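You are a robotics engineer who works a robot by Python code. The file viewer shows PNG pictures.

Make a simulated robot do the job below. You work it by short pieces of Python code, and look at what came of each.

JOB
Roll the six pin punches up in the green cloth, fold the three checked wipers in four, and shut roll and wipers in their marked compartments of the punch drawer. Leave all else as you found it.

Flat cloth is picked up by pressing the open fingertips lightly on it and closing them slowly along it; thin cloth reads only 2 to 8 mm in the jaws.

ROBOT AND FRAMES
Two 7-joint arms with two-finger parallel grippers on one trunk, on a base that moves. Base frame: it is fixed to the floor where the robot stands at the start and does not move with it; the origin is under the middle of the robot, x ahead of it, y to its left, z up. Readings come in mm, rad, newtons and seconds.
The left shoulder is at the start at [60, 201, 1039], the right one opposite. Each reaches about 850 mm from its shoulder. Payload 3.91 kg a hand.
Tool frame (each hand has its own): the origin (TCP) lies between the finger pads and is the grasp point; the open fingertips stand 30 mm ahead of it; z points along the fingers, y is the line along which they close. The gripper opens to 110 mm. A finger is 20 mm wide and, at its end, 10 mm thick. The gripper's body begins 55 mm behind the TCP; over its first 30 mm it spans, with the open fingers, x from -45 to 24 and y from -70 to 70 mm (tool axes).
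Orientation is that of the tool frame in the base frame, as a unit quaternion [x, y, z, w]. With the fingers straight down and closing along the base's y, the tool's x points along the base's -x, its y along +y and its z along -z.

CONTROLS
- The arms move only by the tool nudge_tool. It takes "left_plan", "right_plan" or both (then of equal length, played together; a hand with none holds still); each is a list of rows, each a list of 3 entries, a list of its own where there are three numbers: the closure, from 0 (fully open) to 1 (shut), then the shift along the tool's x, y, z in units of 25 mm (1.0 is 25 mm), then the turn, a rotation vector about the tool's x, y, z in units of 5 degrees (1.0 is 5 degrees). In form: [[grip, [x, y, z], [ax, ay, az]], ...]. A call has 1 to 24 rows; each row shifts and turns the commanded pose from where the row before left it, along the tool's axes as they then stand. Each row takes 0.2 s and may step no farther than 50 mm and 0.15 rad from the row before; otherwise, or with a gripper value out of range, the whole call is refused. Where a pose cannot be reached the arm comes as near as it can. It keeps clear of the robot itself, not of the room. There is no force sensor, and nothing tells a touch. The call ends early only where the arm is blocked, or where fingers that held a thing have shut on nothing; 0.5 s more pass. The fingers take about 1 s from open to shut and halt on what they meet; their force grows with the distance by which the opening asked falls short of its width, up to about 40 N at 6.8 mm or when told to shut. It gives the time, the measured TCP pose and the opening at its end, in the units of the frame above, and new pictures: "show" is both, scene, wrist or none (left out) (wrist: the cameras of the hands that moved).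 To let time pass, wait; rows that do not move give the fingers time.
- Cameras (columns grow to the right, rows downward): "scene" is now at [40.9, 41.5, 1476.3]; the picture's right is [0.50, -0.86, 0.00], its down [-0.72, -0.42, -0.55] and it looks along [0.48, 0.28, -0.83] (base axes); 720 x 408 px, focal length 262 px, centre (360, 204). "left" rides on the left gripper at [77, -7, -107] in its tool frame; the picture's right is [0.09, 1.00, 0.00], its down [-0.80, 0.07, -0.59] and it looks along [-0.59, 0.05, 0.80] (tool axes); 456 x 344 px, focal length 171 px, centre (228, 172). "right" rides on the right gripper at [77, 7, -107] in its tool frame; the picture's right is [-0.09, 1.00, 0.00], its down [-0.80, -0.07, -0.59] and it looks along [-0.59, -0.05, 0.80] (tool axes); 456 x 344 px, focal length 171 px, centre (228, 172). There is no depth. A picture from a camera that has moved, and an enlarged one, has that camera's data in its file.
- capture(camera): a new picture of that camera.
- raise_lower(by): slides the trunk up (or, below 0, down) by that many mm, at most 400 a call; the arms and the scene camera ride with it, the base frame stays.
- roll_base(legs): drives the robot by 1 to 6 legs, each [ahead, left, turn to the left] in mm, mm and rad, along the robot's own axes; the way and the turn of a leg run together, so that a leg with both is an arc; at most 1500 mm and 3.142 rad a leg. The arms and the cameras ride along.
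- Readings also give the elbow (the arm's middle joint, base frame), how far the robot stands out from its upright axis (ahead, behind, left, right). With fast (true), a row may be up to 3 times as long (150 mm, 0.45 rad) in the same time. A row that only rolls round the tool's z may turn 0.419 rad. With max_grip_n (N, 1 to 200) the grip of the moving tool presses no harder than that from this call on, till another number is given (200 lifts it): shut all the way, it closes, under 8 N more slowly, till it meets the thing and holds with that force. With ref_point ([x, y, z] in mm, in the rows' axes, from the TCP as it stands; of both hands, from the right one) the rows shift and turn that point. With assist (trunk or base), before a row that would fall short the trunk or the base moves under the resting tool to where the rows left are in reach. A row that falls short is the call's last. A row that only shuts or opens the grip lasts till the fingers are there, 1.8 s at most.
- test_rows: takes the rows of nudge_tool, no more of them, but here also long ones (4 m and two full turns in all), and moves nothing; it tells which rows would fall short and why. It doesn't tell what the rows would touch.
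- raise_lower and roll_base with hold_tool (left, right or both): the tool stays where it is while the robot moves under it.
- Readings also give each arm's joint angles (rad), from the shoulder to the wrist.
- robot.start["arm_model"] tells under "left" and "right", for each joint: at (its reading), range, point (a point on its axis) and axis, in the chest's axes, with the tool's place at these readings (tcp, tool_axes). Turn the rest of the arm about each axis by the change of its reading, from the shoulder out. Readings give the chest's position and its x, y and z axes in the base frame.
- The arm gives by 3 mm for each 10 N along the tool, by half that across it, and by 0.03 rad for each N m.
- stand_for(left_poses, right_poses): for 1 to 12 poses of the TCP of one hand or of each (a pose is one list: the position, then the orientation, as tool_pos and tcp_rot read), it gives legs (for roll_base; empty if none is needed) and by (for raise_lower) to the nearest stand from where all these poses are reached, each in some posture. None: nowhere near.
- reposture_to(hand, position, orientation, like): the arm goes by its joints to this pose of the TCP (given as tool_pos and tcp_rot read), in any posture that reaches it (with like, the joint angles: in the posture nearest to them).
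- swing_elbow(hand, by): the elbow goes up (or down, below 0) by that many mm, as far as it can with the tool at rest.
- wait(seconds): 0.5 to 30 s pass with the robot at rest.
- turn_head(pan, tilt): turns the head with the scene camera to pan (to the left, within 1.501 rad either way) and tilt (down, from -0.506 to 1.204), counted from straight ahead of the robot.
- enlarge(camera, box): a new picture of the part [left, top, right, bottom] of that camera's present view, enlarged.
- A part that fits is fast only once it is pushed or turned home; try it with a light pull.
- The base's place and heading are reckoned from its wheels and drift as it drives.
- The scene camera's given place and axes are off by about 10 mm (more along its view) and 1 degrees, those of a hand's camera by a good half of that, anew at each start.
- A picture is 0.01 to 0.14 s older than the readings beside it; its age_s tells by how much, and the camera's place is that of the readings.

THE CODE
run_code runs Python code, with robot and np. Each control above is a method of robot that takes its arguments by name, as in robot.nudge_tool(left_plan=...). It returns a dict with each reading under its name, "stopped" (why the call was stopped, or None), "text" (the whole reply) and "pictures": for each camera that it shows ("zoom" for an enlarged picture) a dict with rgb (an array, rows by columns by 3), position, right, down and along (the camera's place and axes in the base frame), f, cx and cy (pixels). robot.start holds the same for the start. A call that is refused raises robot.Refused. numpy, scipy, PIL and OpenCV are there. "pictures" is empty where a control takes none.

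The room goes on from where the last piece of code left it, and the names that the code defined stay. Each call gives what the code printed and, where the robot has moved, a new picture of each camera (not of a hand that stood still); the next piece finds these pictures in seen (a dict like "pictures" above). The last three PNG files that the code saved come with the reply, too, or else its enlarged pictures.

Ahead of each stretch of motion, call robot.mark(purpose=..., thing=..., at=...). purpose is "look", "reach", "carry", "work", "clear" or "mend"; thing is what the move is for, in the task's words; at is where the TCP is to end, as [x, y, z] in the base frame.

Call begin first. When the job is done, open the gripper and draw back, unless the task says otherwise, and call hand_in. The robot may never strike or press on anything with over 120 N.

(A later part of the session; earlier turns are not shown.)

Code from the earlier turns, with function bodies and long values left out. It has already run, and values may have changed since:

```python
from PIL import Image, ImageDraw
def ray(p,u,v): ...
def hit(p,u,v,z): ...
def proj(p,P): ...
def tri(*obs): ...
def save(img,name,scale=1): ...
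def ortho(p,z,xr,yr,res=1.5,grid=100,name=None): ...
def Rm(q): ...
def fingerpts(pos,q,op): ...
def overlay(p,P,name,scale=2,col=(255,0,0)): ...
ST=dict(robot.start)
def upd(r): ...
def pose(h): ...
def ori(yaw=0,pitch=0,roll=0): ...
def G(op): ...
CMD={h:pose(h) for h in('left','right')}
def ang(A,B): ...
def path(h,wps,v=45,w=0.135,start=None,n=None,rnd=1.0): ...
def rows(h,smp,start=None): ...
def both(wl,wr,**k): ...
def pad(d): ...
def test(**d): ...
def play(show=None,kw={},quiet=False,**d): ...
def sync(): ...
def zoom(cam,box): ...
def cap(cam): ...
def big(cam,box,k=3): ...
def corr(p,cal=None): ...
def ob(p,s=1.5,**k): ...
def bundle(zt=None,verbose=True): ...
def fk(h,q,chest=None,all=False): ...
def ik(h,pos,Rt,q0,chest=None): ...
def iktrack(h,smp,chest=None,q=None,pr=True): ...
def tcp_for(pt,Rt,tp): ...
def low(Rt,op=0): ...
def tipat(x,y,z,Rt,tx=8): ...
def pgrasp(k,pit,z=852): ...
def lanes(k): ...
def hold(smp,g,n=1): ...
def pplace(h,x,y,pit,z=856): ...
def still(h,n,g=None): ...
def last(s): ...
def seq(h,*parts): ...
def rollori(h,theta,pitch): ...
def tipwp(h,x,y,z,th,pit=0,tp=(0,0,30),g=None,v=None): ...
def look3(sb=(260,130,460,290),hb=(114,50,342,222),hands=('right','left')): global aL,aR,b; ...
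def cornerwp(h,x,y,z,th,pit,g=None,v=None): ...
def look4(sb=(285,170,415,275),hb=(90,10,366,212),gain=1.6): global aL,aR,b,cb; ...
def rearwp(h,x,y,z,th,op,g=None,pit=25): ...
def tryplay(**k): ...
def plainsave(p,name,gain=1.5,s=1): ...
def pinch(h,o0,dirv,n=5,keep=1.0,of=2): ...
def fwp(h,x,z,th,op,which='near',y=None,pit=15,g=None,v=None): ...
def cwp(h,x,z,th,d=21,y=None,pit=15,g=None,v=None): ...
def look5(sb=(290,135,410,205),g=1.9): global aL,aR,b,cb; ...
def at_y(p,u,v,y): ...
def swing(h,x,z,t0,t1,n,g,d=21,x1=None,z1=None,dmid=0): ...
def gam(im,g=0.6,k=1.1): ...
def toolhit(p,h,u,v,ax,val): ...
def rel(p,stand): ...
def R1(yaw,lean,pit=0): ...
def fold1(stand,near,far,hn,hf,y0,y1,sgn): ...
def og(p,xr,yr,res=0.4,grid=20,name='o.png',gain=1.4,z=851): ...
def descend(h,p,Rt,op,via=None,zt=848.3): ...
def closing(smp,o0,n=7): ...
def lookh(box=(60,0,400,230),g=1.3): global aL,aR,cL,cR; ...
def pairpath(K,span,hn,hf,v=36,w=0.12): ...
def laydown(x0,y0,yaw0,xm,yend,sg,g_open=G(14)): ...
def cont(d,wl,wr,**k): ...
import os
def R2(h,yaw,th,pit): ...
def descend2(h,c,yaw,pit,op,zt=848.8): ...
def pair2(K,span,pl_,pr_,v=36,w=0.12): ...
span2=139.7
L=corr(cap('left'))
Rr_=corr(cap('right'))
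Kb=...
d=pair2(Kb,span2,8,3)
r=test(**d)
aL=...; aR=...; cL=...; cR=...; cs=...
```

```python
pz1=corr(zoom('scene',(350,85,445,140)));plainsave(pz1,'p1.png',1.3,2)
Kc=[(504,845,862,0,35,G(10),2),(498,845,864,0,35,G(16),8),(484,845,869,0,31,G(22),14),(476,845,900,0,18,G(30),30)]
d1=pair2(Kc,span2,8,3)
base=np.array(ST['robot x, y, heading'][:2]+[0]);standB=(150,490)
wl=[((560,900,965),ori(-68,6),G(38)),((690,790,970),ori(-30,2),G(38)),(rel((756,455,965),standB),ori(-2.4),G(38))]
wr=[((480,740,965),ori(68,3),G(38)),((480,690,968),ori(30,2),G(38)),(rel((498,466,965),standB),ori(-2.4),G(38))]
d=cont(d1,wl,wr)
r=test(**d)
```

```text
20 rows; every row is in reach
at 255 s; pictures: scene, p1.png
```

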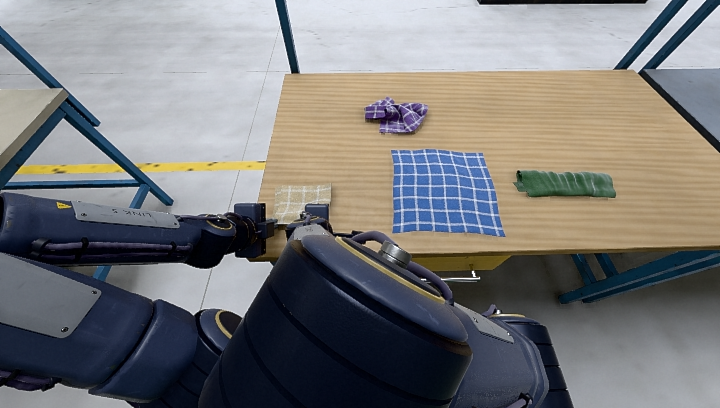

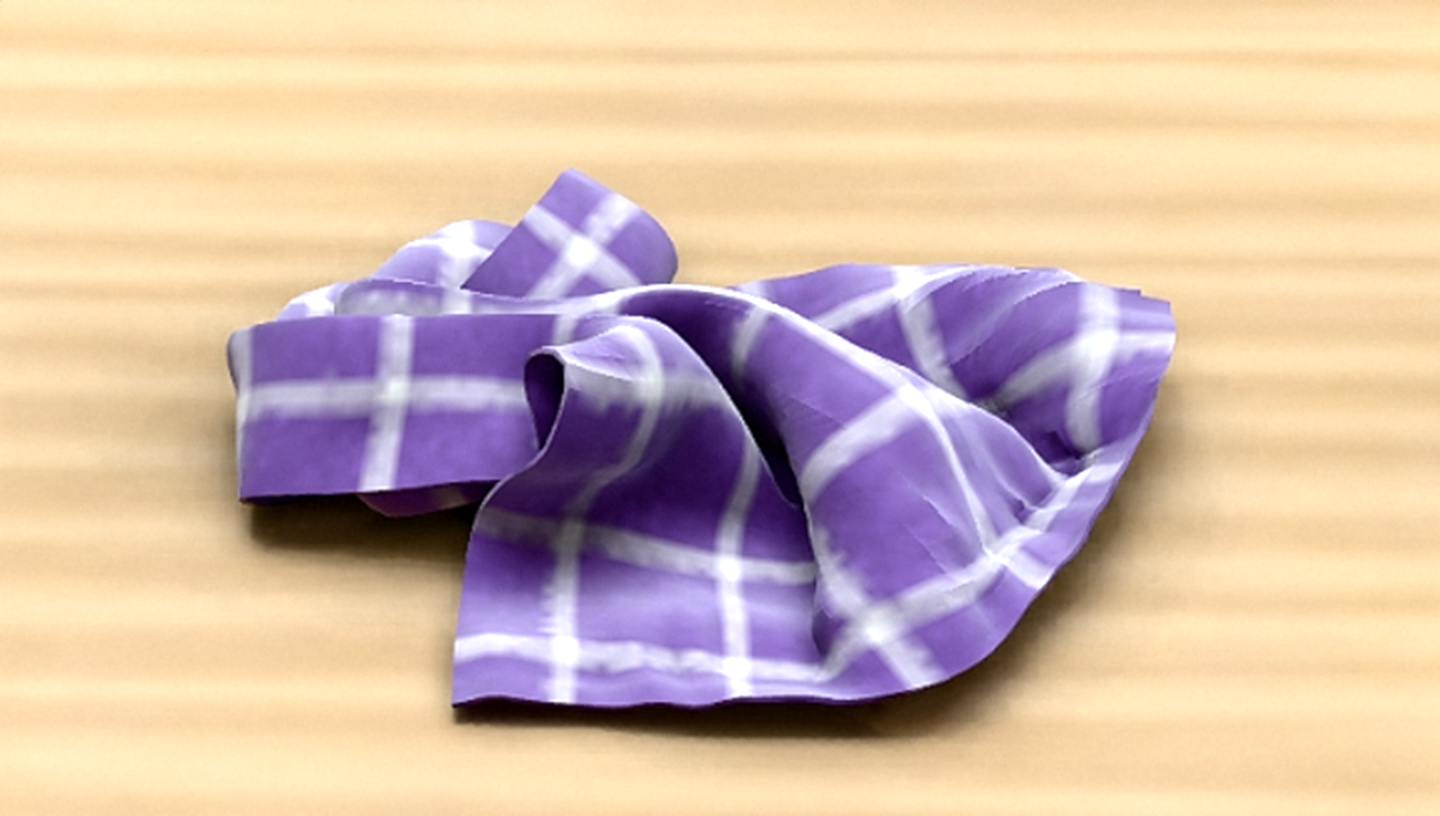

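```python
robot.mark(purpose='clear',thing='beige checked wiper',at=[float(v) for v in d['right'][-1][0]])
play(**d)
s=big('scene',(250,160,370,260),6);cs=corr(s);og(cs,(440,680),(720,960),0.25,name='o3.png',gain=1.2)
robot.mark(purpose='reach',thing='blue checked wiper',at=[498.,466.,965.])
bx,by,bh=ST['robot x, y, heading']
r=upd(robot.roll_base(legs=[[standB[0]-bx,standB[1]-by,0]]));sync();print(ST['robot x, y, heading'],r['stopped'],pose('left')[0],pose('right')[0])
lookh((0,0,456,220))
og(cL,(660,800),(290,650),0.3,name='o1.png',gain=1.3);og(cR,(420,560),(290,650),0.3,name='o2.png',gain=1.3)
save(np.vstack([np.array(Image.open('o1.png')),np.array(Image.open('o2.png'))]),'o12.png');os.remove('o1.png');os.remove('o2.png');os.remove('a.png')
```

```text
left t 261.8 at [743.1 653.1 964.7] err [-0.8 -0.4 -0.3] ang 0.3 open 38.0
right t 261.8 at [485.5 663.3 964.9] err [-0.4 -1.2 -0.1] ang 0.3 open 37.8
[147.4, 497.4, 0.0] None [755.2 456.7 965.3] [497.2 466.9 964.8]
at 264 s; pictures: scene, right, left, o3.png, o12.png
```

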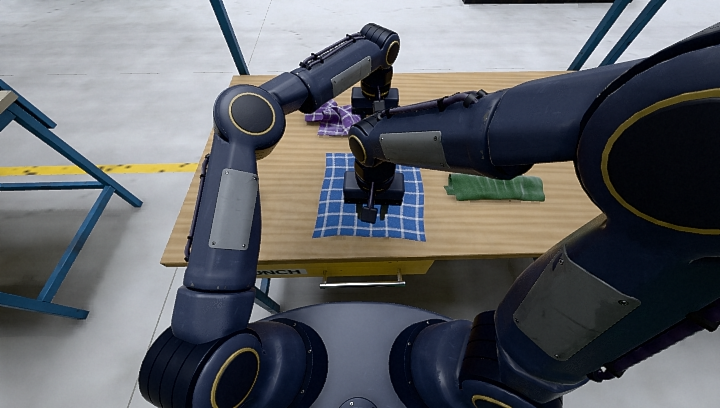

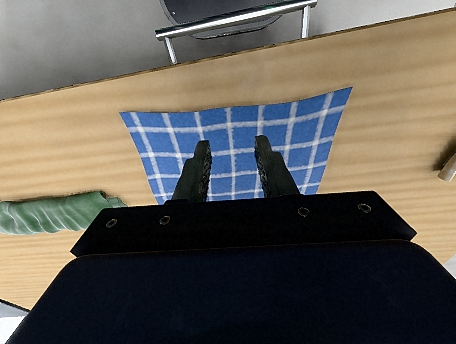

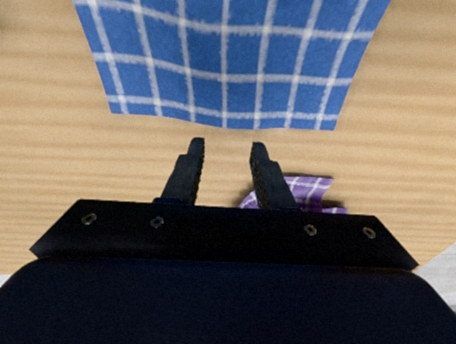

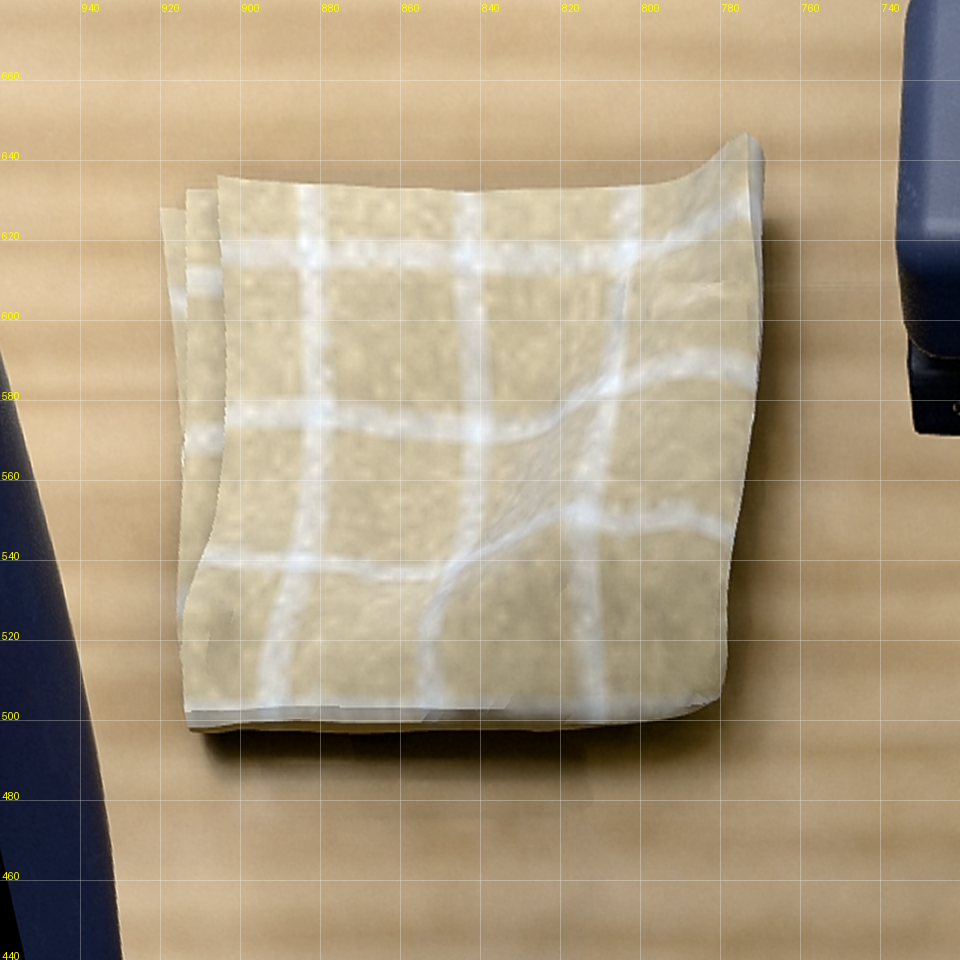

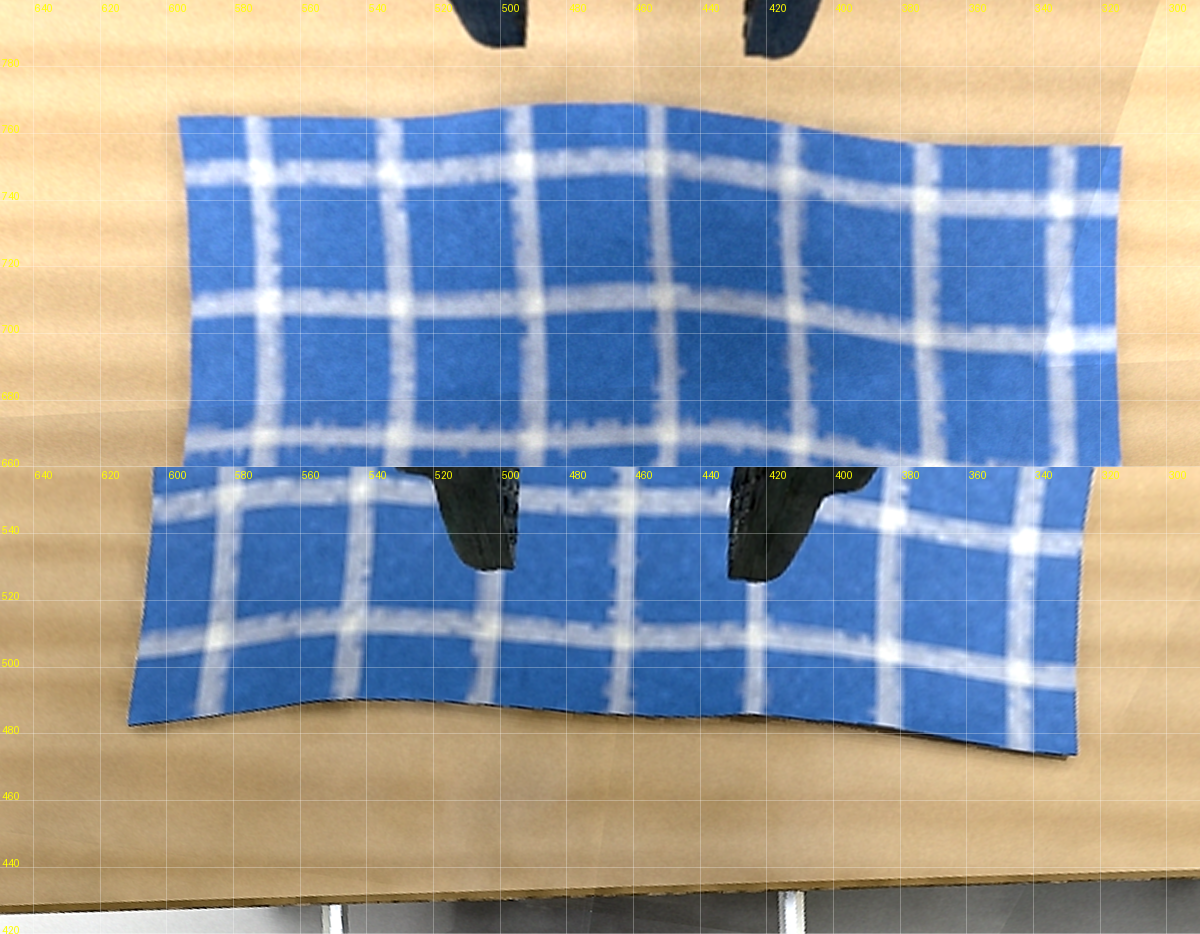

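```python
PN=np.array([498.5,466]);PF=np.array([755,453]);Rt=ori(-2.9)
d=both(descend('left',PF,Rt,38),descend('right',PN,Rt,38))
d={h:closing(s,38) for h,s in d.items()}
robot.mark(purpose='reach',thing='blue checked wiper',at=[float(v) for v in d['right'][-1][0]])
play(**d)
span=float(np.linalg.norm(PF-PN));mid=(PF+PN)/2
K,K2=laydown(mid[0],mid[1],-2.9,615,615,1)
d1=pairpath(K,span,'right','left')
wl=[((725,690,965),R1(-30,5),G(38)),((670,660,965),ori(-65,3),G(38)),((613,622,950),rollori('left',0,3),G(38))]
wr=[((490,570,960),R1(28,8),G(38)),((540,490,965),ori(62,3),G(38)),((613,494,950),rollori('right',0,8),G(38))]
d2=pairpath(K+K2[:4],span,'right','left')
r=test(**cont(d2,wl,wr))
lookh()
```

```text
left t 267.8 at [755.3 453.6 881.6] err [0.3 0.6 3.3] ang 0.3 open 2.2
right t 267.8 at [499.  467.  881.6] err [0.5 1.  3.3] ang 0.1 open 2.2
34 rows; every row is in reach
at 268 s; pictures: scene, right, left, a.png
```

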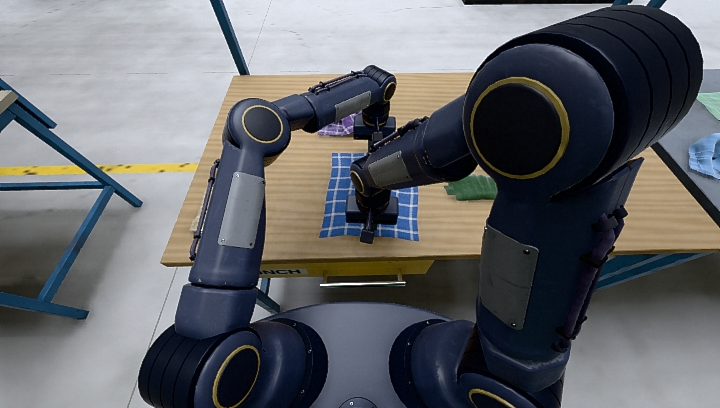

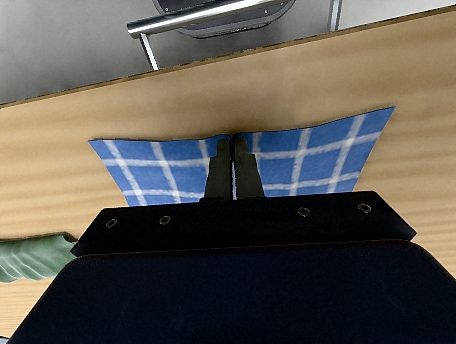

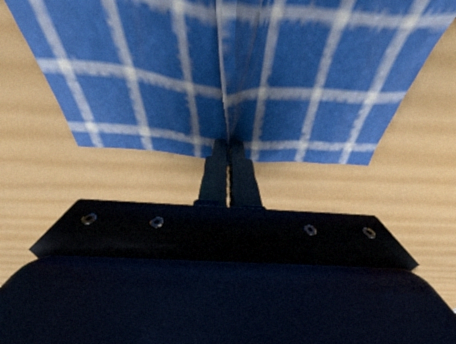

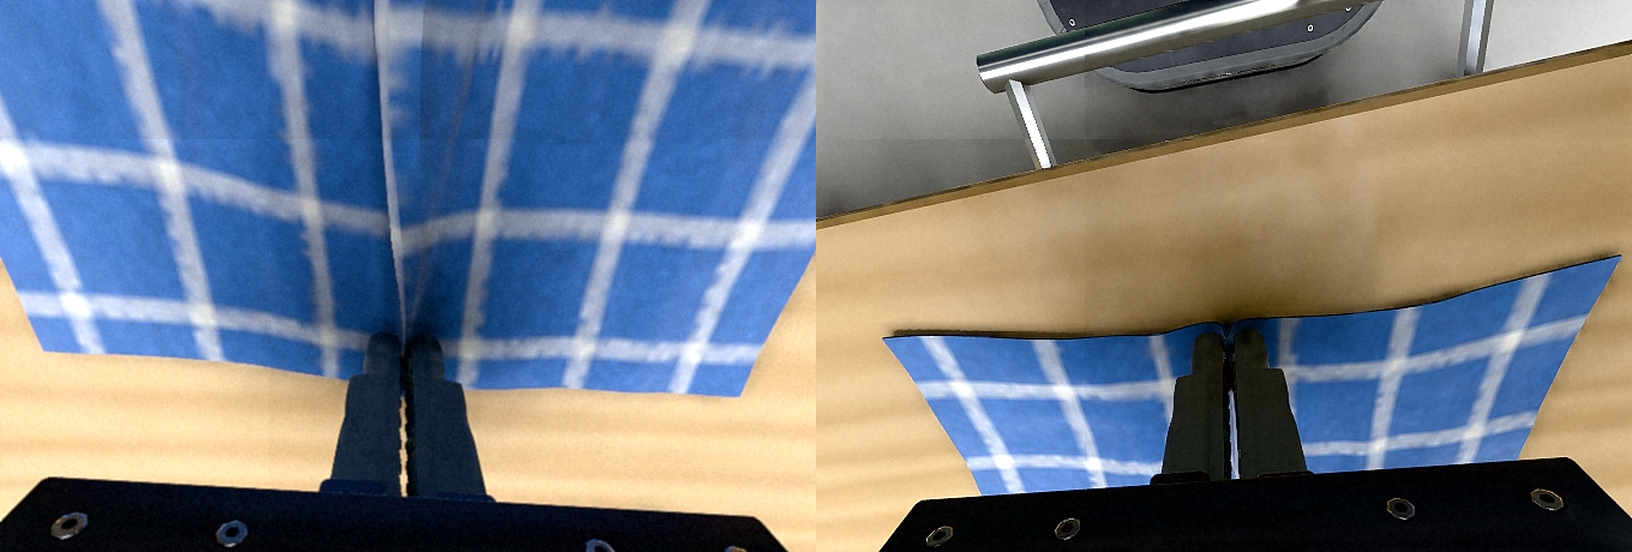

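```python
robot.mark(purpose='work',thing='blue checked wiper',at=[float(v) for v in d1['right'][-1][0]])
play(**d1)
s=big('scene',(270,140,430,260),5);plainsave(s,'s.png',1.3)
assert min(ST['left_opening'],ST['right_opening'])>1
d=cont(pairpath(K2[:4],span,'right','left'),wl,wr)
robot.mark(purpose='reach',thing='blue checked wiper',at=[float(v) for v in d['right'][-1][0]])
play(**d)
def look_strip(xr,yr):
    global cs
    lookh((0,0,456,230));os.remove('a.png')
    s=big('scene',(270,130,430,260),5);cs=corr(s)
    og(cs,xr,yr,0.35,name='o0.png',gain=1.2);og(cL,xr,yr,0.35,name='o1.png',gain=1.3);og(cR,xr,yr,0.35,name='o2.png',gain=1.3)
    save(np.hstack([np.array(Image.open(n)) for n in('o1.png','o0.png','o2.png')]),'o12.png')
    for n in('o1.png','o0.png','o2.png'): os.remove(n)
look_strip((450,780),(460,660))
```

```text
left t 271.8 at [743.2 633.8 882.3] err [-0.2  0.3 -0.3] ang 0.2 open 2.2
right t 271.8 at [486.9 634.7 882.1] err [ 0.3  1.2 -0.5] ang 0.1 open 2.2
left t 276.9 at [612.8 622.4 950.7] err [-0.2  0.4  0.7] ang 0.2 open 38.5
right t 276.9 at [613.6 494.9 949.8] err [ 0.6  0.9 -0.2] ang 0.3 open 39.0
at 277 s; pictures: scene, right, left, s.png, o12.png
```

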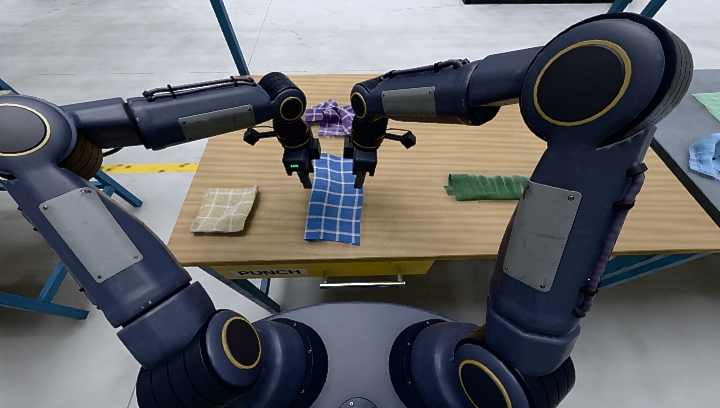

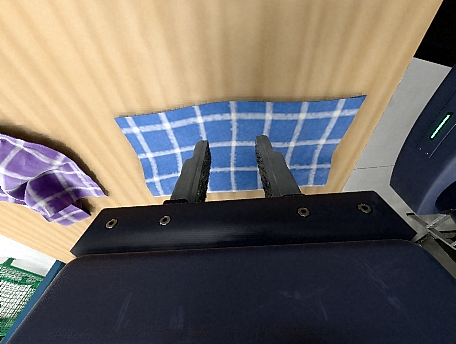

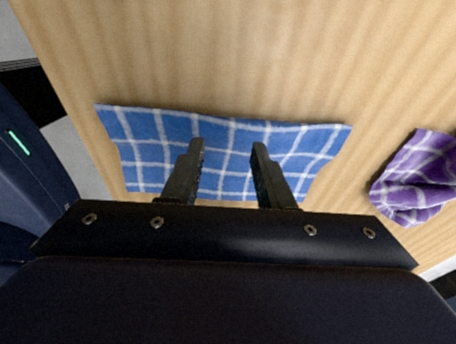

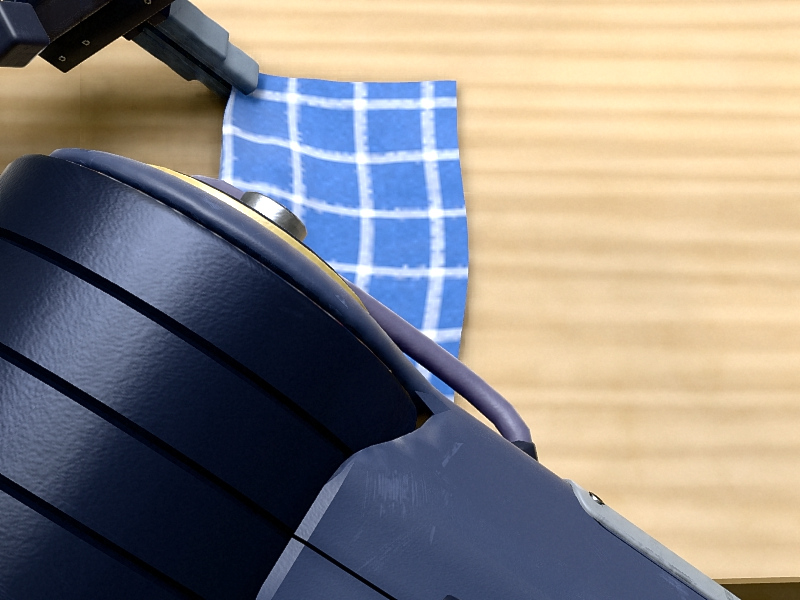

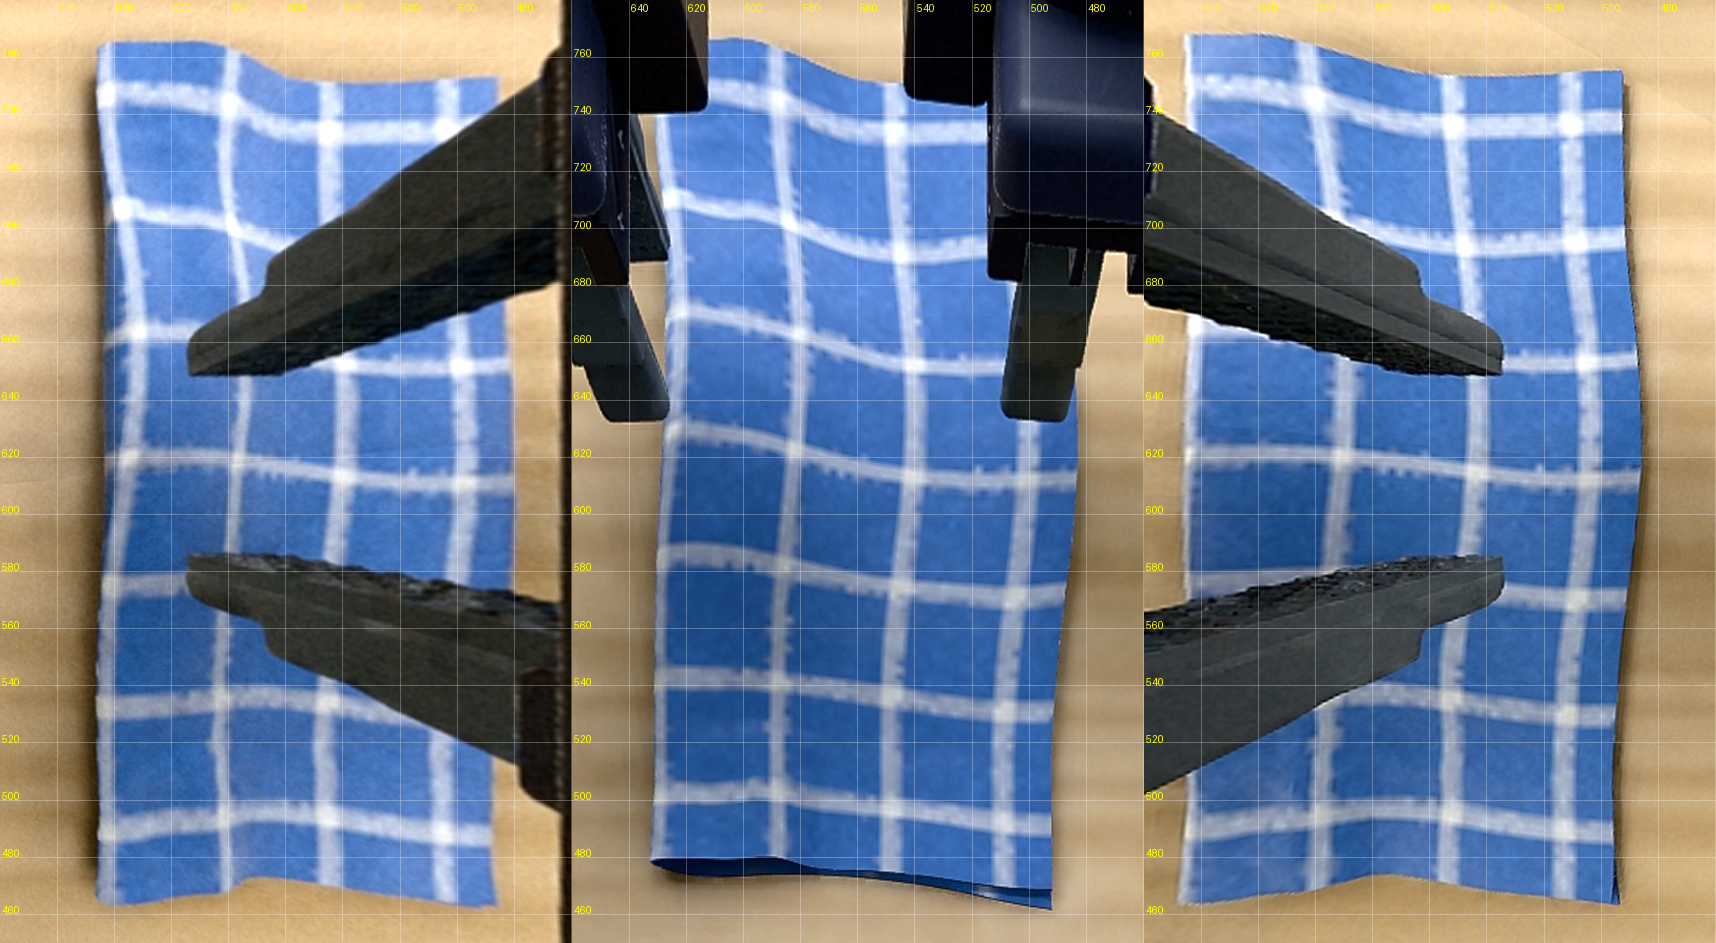

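```python
cl_=np.array([614.5,624.]);cr_=np.array([609.5,493.]);yaw2=-2.2
d=both(descend2('left',cl_,yaw2,2,44),descend2('right',cr_,yaw2,2,44))
d={h:closing(s,44,8) for h,s in d.items()}
robot.mark(purpose='reach',thing='blue checked wiper',at=[float(v) for v in d['right'][-1][0]])
play(**d)
aL=big('left',(40,90,420,200),4);aR=big('right',(40,90,420,200),4);cL=corr(aL);cR=corr(aR)
save((np.vstack([aL['rgb'],aR['rgb']])*1.5).clip(0,255),'a.png')
s=big('scene',(290,150,380,250),6);cs=corr(s);plainsave(s,'s.png',1.3,1.6)
```

```text
left t 282.1 at [614.9 614.9 882.2] err [ 0.7 -0.2  3.1] ang 0.3 open 2.0
right t 282.1 at [610.5 502.6 882.5] err [0.7 0.7 3.4] ang 0.1 open 2.2
at 282 s; pictures: scene, right, left, a.png, s.png
```

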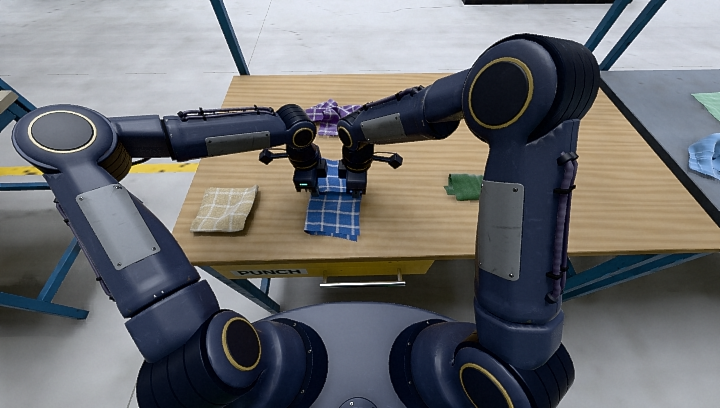

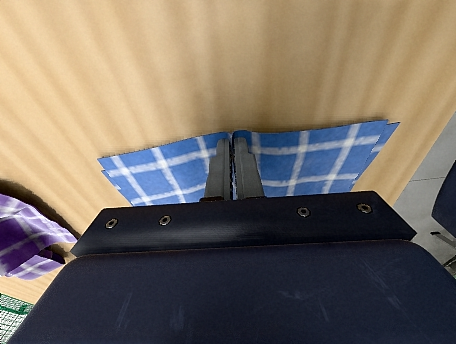

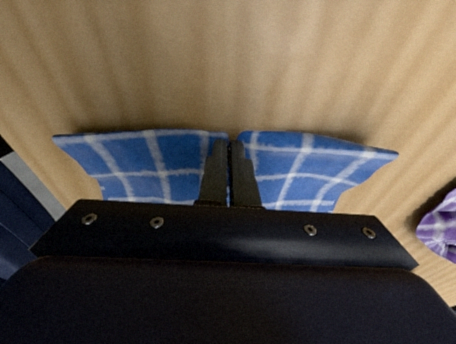

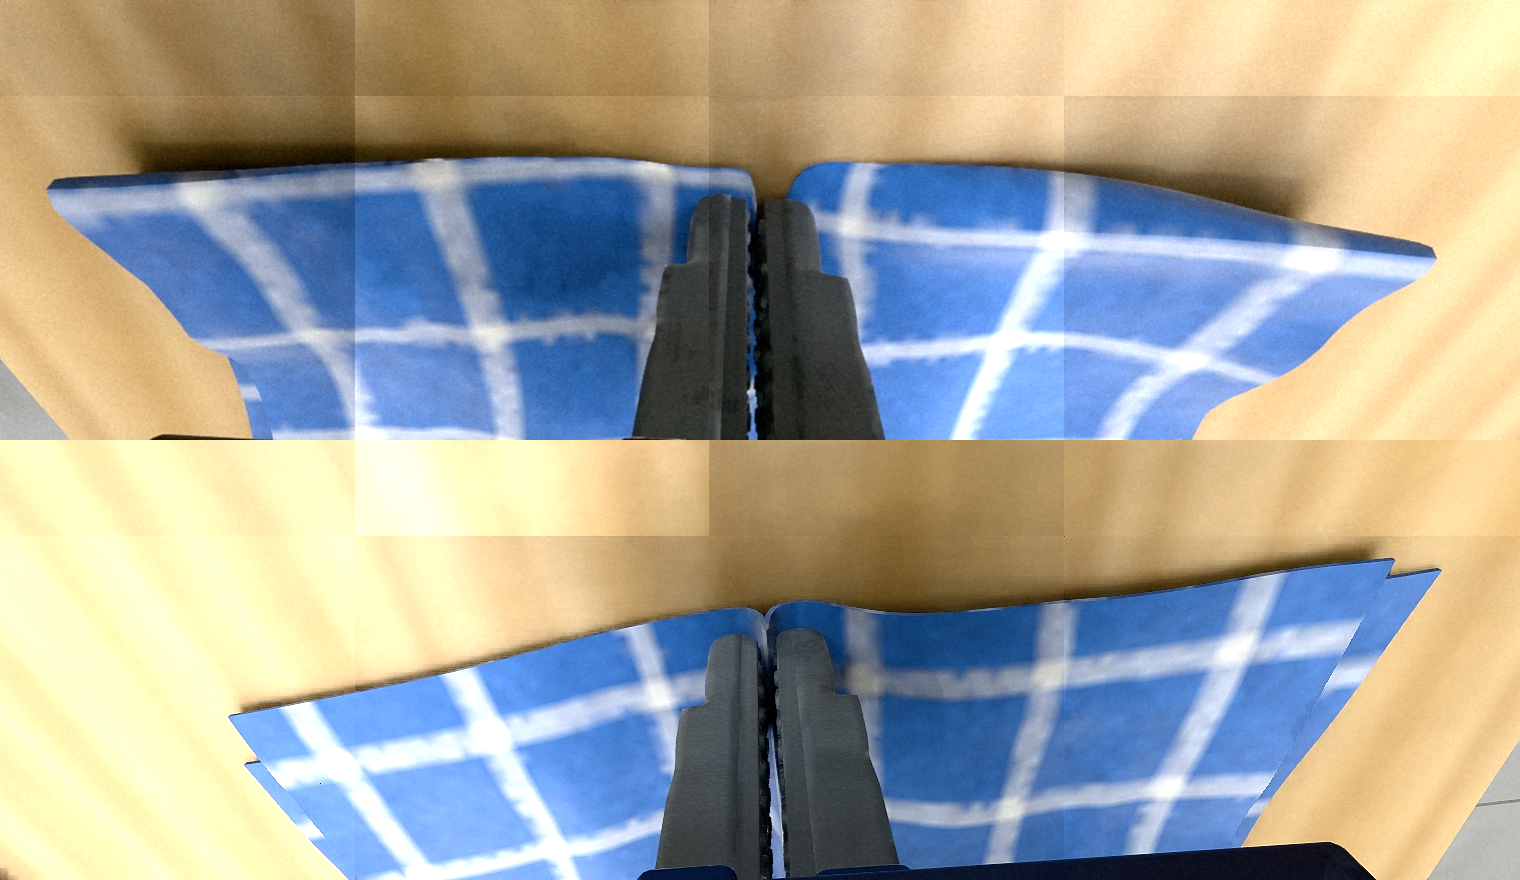

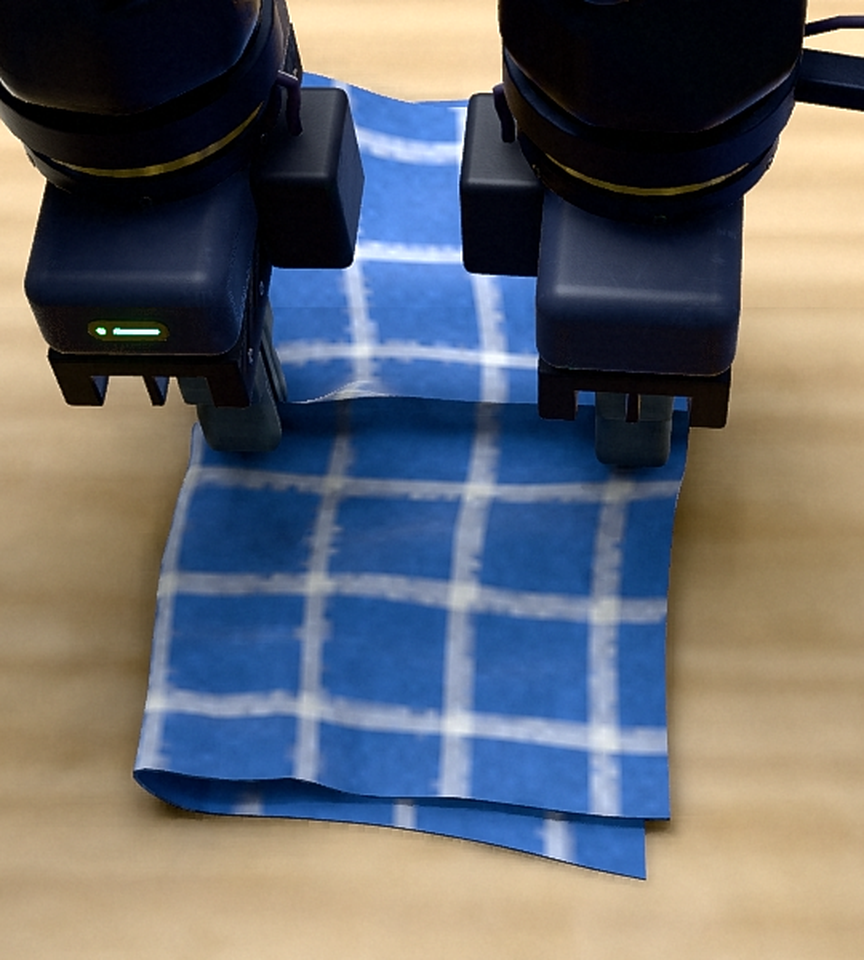

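```python
pL,RL=CMD['left'];pR,RR=CMD['right']
e=np.array([np.sin(np.radians(2.2)),np.cos(np.radians(2.2)),0]);Zv=np.array([0,0,1.])
op=[(o) for o in (9,18,27,36,44,44)]
sl=[(pL+Zv*1.0,RL,G(o)) for o in op]
sr=[(pR+Zv*1.0,RR,G(o)) for o in op]
g=G(44)
sl+=[(pL+Zv*z+e*s_,RL,g) for s_,z in ((0,14),(-8,20),(-16,16),(-16,6),(-16,1.8),(-12,1.8),(-6,1.8),(0,1.8),(3,1.8),(3,10),(4,24))]
RR2=R2('right',yaw2,0,8)
sr+=path('right',[(pR+Zv*22-e*6,None,g),(pR+Zv*26-e*14,RR2,g)],start=sr[-1],n=4)
robot.mark(purpose='mend',thing='blue checked wiper',at=[float(v) for v in sl[-1][0]])
play(left=sl,right=sr)
look_strip((450,780),(460,660))
```

```text
left t 286.1 at [614.1 619.4 903.7] err [-0.2  0.3  0.6] ang 0.1 open 44.0
right t 286.1 at [609.3 489.2 905.4] err [-0.   1.2  0.3] ang 0.4 open 44.2
at 286 s; pictures: scene, right, left, o12.png
```

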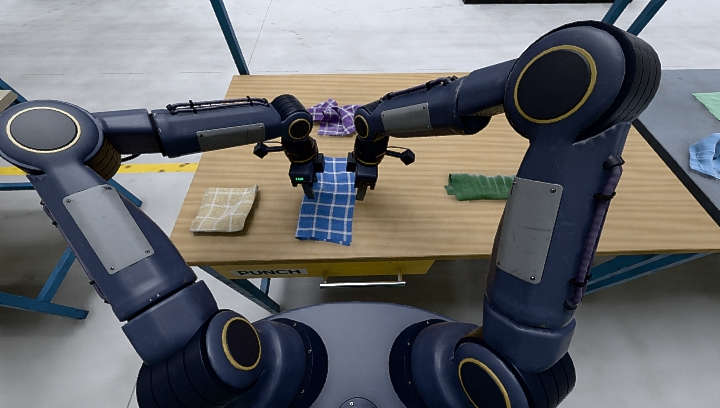

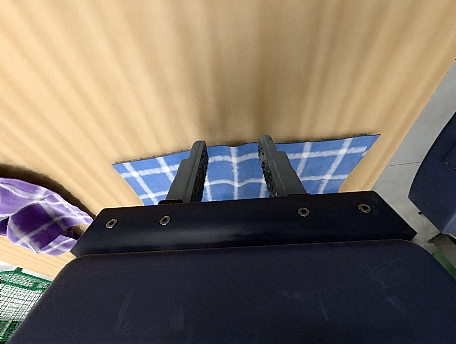

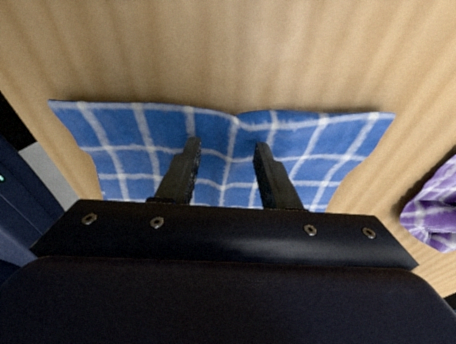

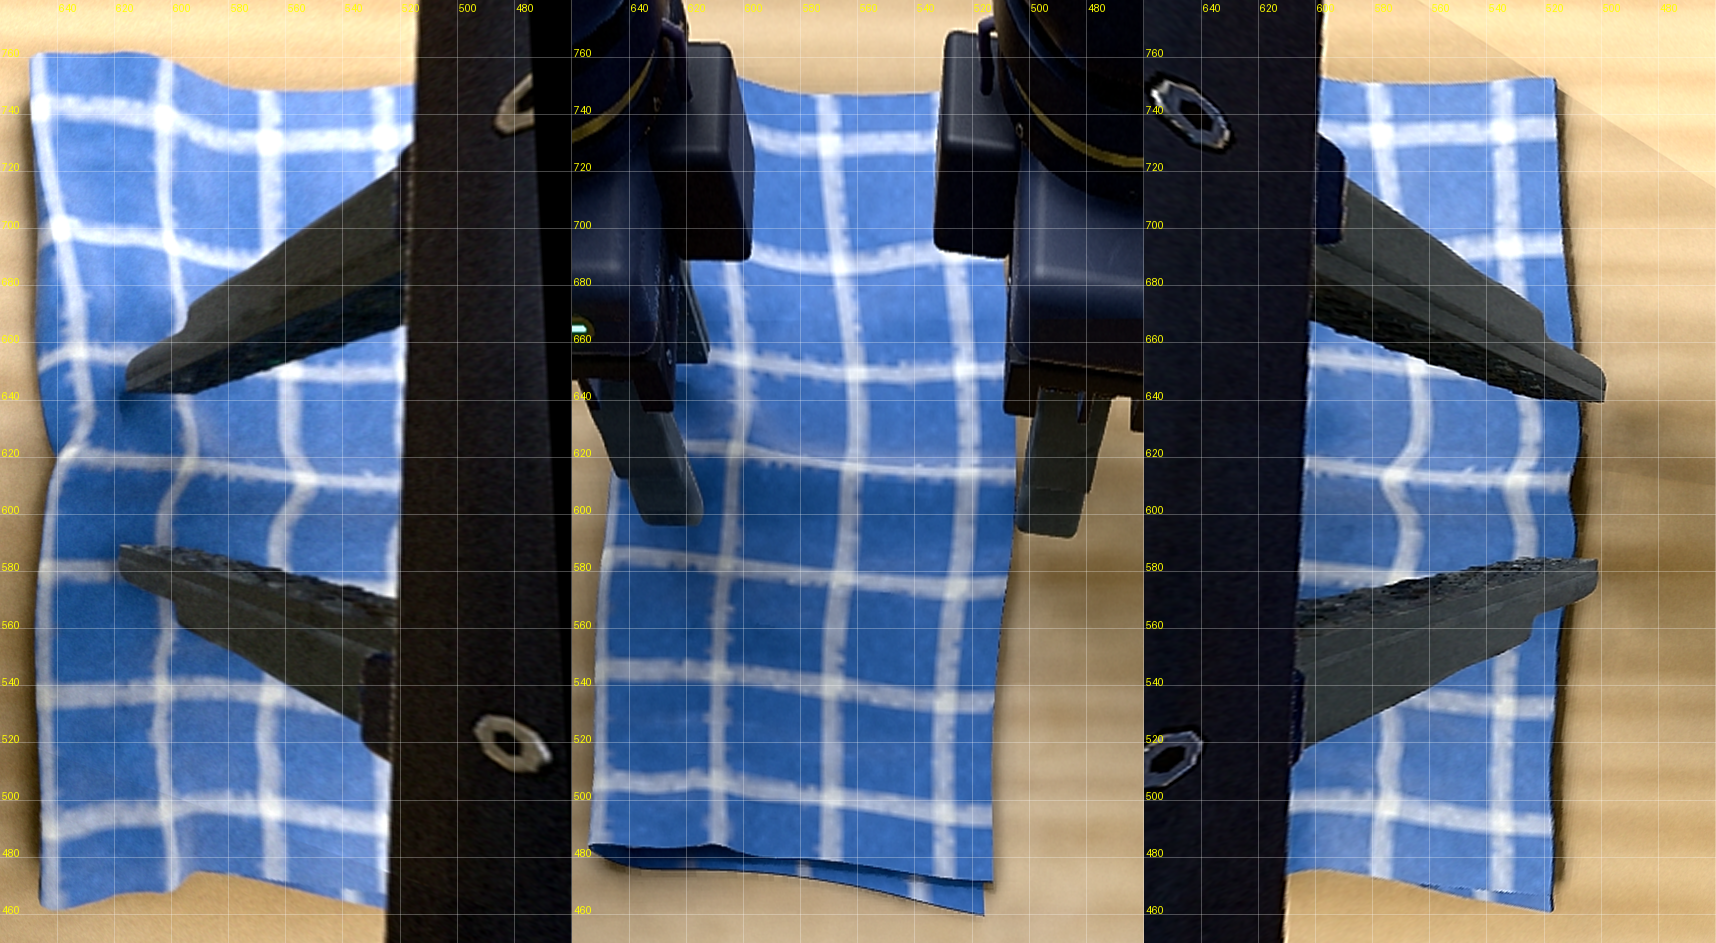

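```python
cl_=np.array([614.5,645.]);cr_=np.array([610.,532.]);yaw2=-2.2
def d2(h,c,yaw,pit,op,zt):
    w=descend2(h,c,yaw,pit,op,zt);return w
d=both(d2('left',cl_,yaw2,3,44,847.5),d2('right',cr_,yaw2,8,44,846.8))
d={h:closing(s,44,10) for h,s in d.items()}
robot.mark(purpose='mend',thing='blue checked wiper',at=[float(v) for v in d['right'][-1][0]])
play(**d)
aL=big('left',(40,90,420,200),4);aR=big('right',(40,90,420,200),4);cL=corr(aL);cR=corr(aR)
save((np.vstack([aL['rgb'],aR['rgb']])*1.5).clip(0,255),'a.png')
s=big('scene',(285,150,375,250),6);cs=corr(s);plainsave(s,'s.png',1.3,1.6)
```

```text
left t 294.6 at [614.8 636.1 882.1] err [ 0.6 -0.5  4.1] ang 0.6 open 4.0
right t 294.6 at [612.5 539.4 883.2] err [2.3 1.7 5.3] ang 0.6 open 8.0
at 295 s; pictures: scene, right, left, a.png, s.png
```

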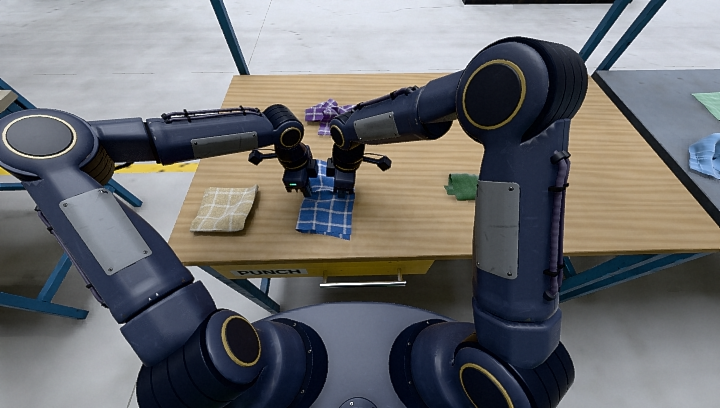

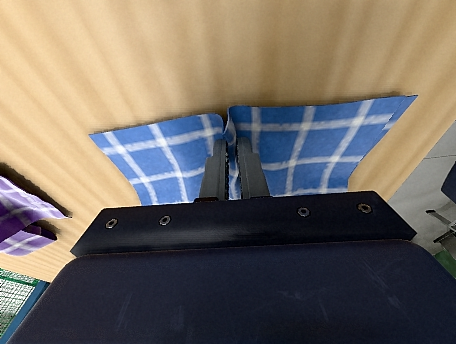

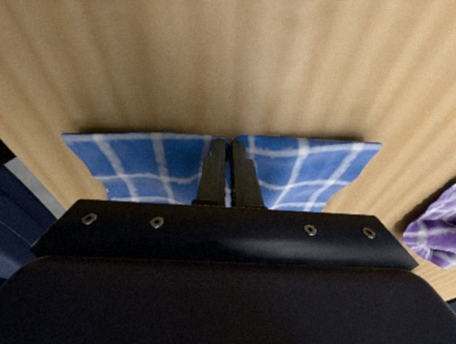

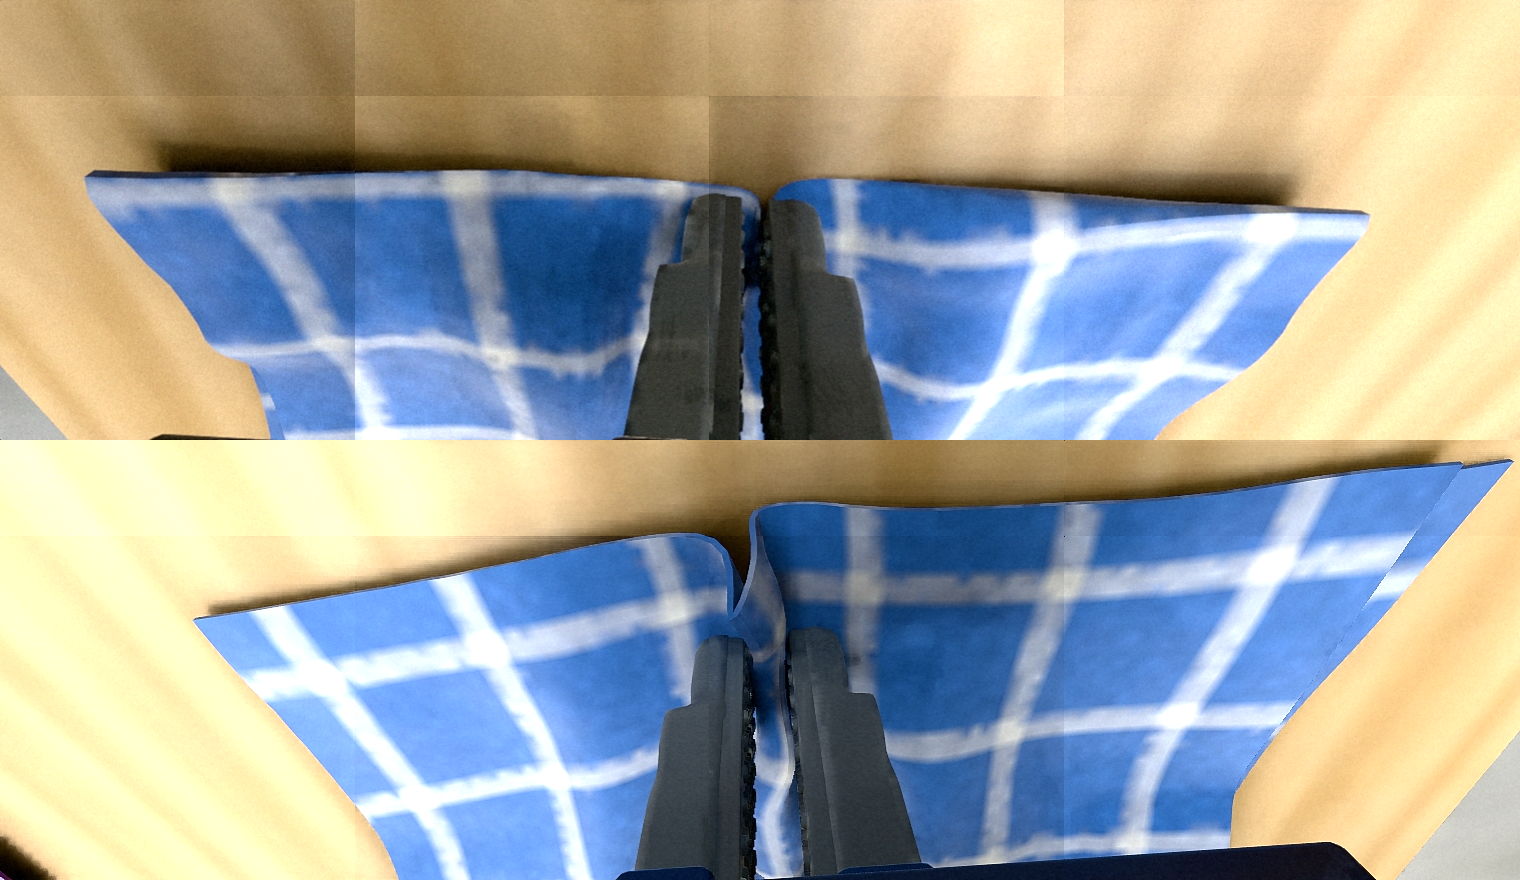

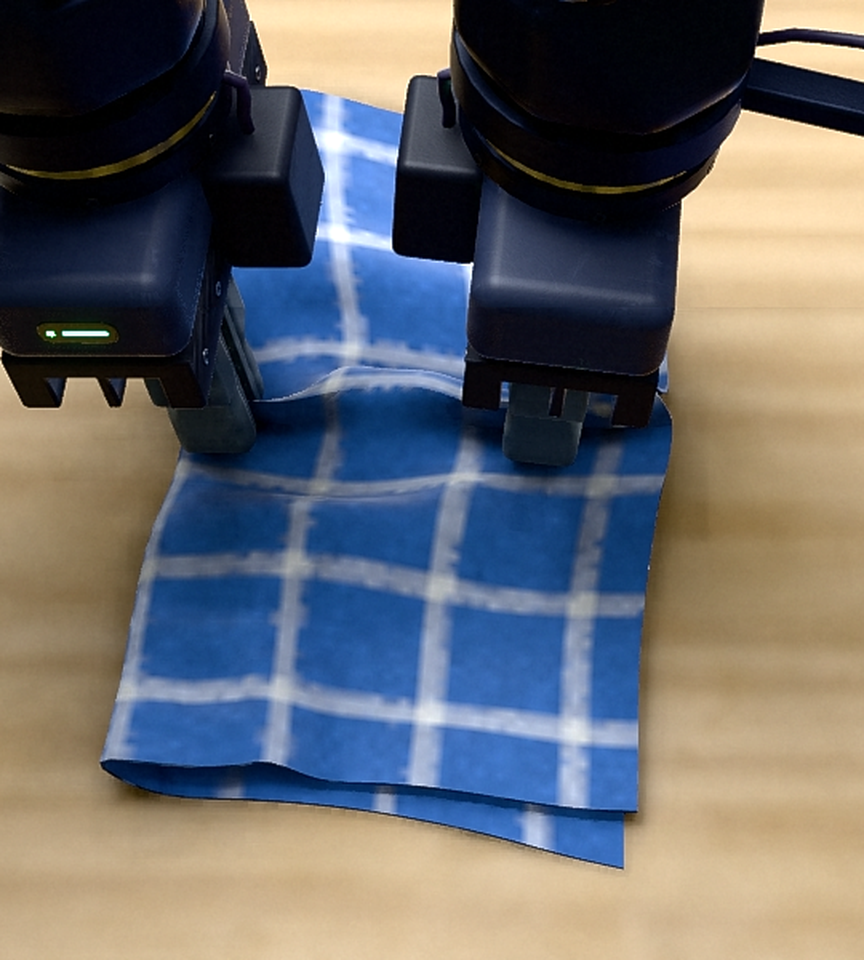

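```python
span2=float(np.linalg.norm(cl_-cr_));m2=(cl_+cr_)/2;YB=381
Ka=[(m2[0],m2[1],856,yaw2,0,1.,5),(m2[0],m2[1],866,yaw2,0,1.,10),(m2[0]+8,m2[1]-8,915,yaw2,6,1.),(655,530,975,-1,20,1.),(705,440,997,0,36,1.),(738,YB,994,0,48,1.)]
def Kb_(y): return [(x,y,z,0,l,1.,v) for x,z,l,v in ((730,974,48,20),(704,959,48,26),(657,960,47,30),(610,935,44,30),(562,891,40,30),(524,865,36,26),(507,860,35,12))]
def Kc_(y): return [(506,y,862,0,35,G(10),2),(500,y,864,0,35,G(16),8),(486,y,869,0,31,G(22),14),(478,y,900,0,18,G(30),30)]
r=test(**pair2(Ka+Kb_(YB)+Kc_(YB),span2,3,8))
d=pair2(Ka,span2,3,8)
if 'every row' in r['text']:
    robot.mark(purpose='work',thing='blue checked wiper',at=[490.,332.,885.])
    play(**d)
    s=big('scene',(330,90,490,230),5);cs=corr(s);plainsave(s,'s.png',1.3,1.4)
    aL=big('left',(80,50,290,220),4);aR=big('right',(170,50,380,220),4);cL=corr(aL);cR=corr(aR)
    save(gam(np.hstack([aL['rgb'],aR['rgb']]),0.7,1.1),'a.png')
```

```text
28 rows; every row is in reach
left t 298.4 at [ 715.  430. 1014.] err [-0.3  0.9 -0.4] ang 0.5 open 1.8
right t 298.4 at [ 714.9  330.8 1015.5] err [0.  0.6 0.7] ang 0.3 open 3.8
at 299 s; pictures: scene, right, left, s.png, a.png
```

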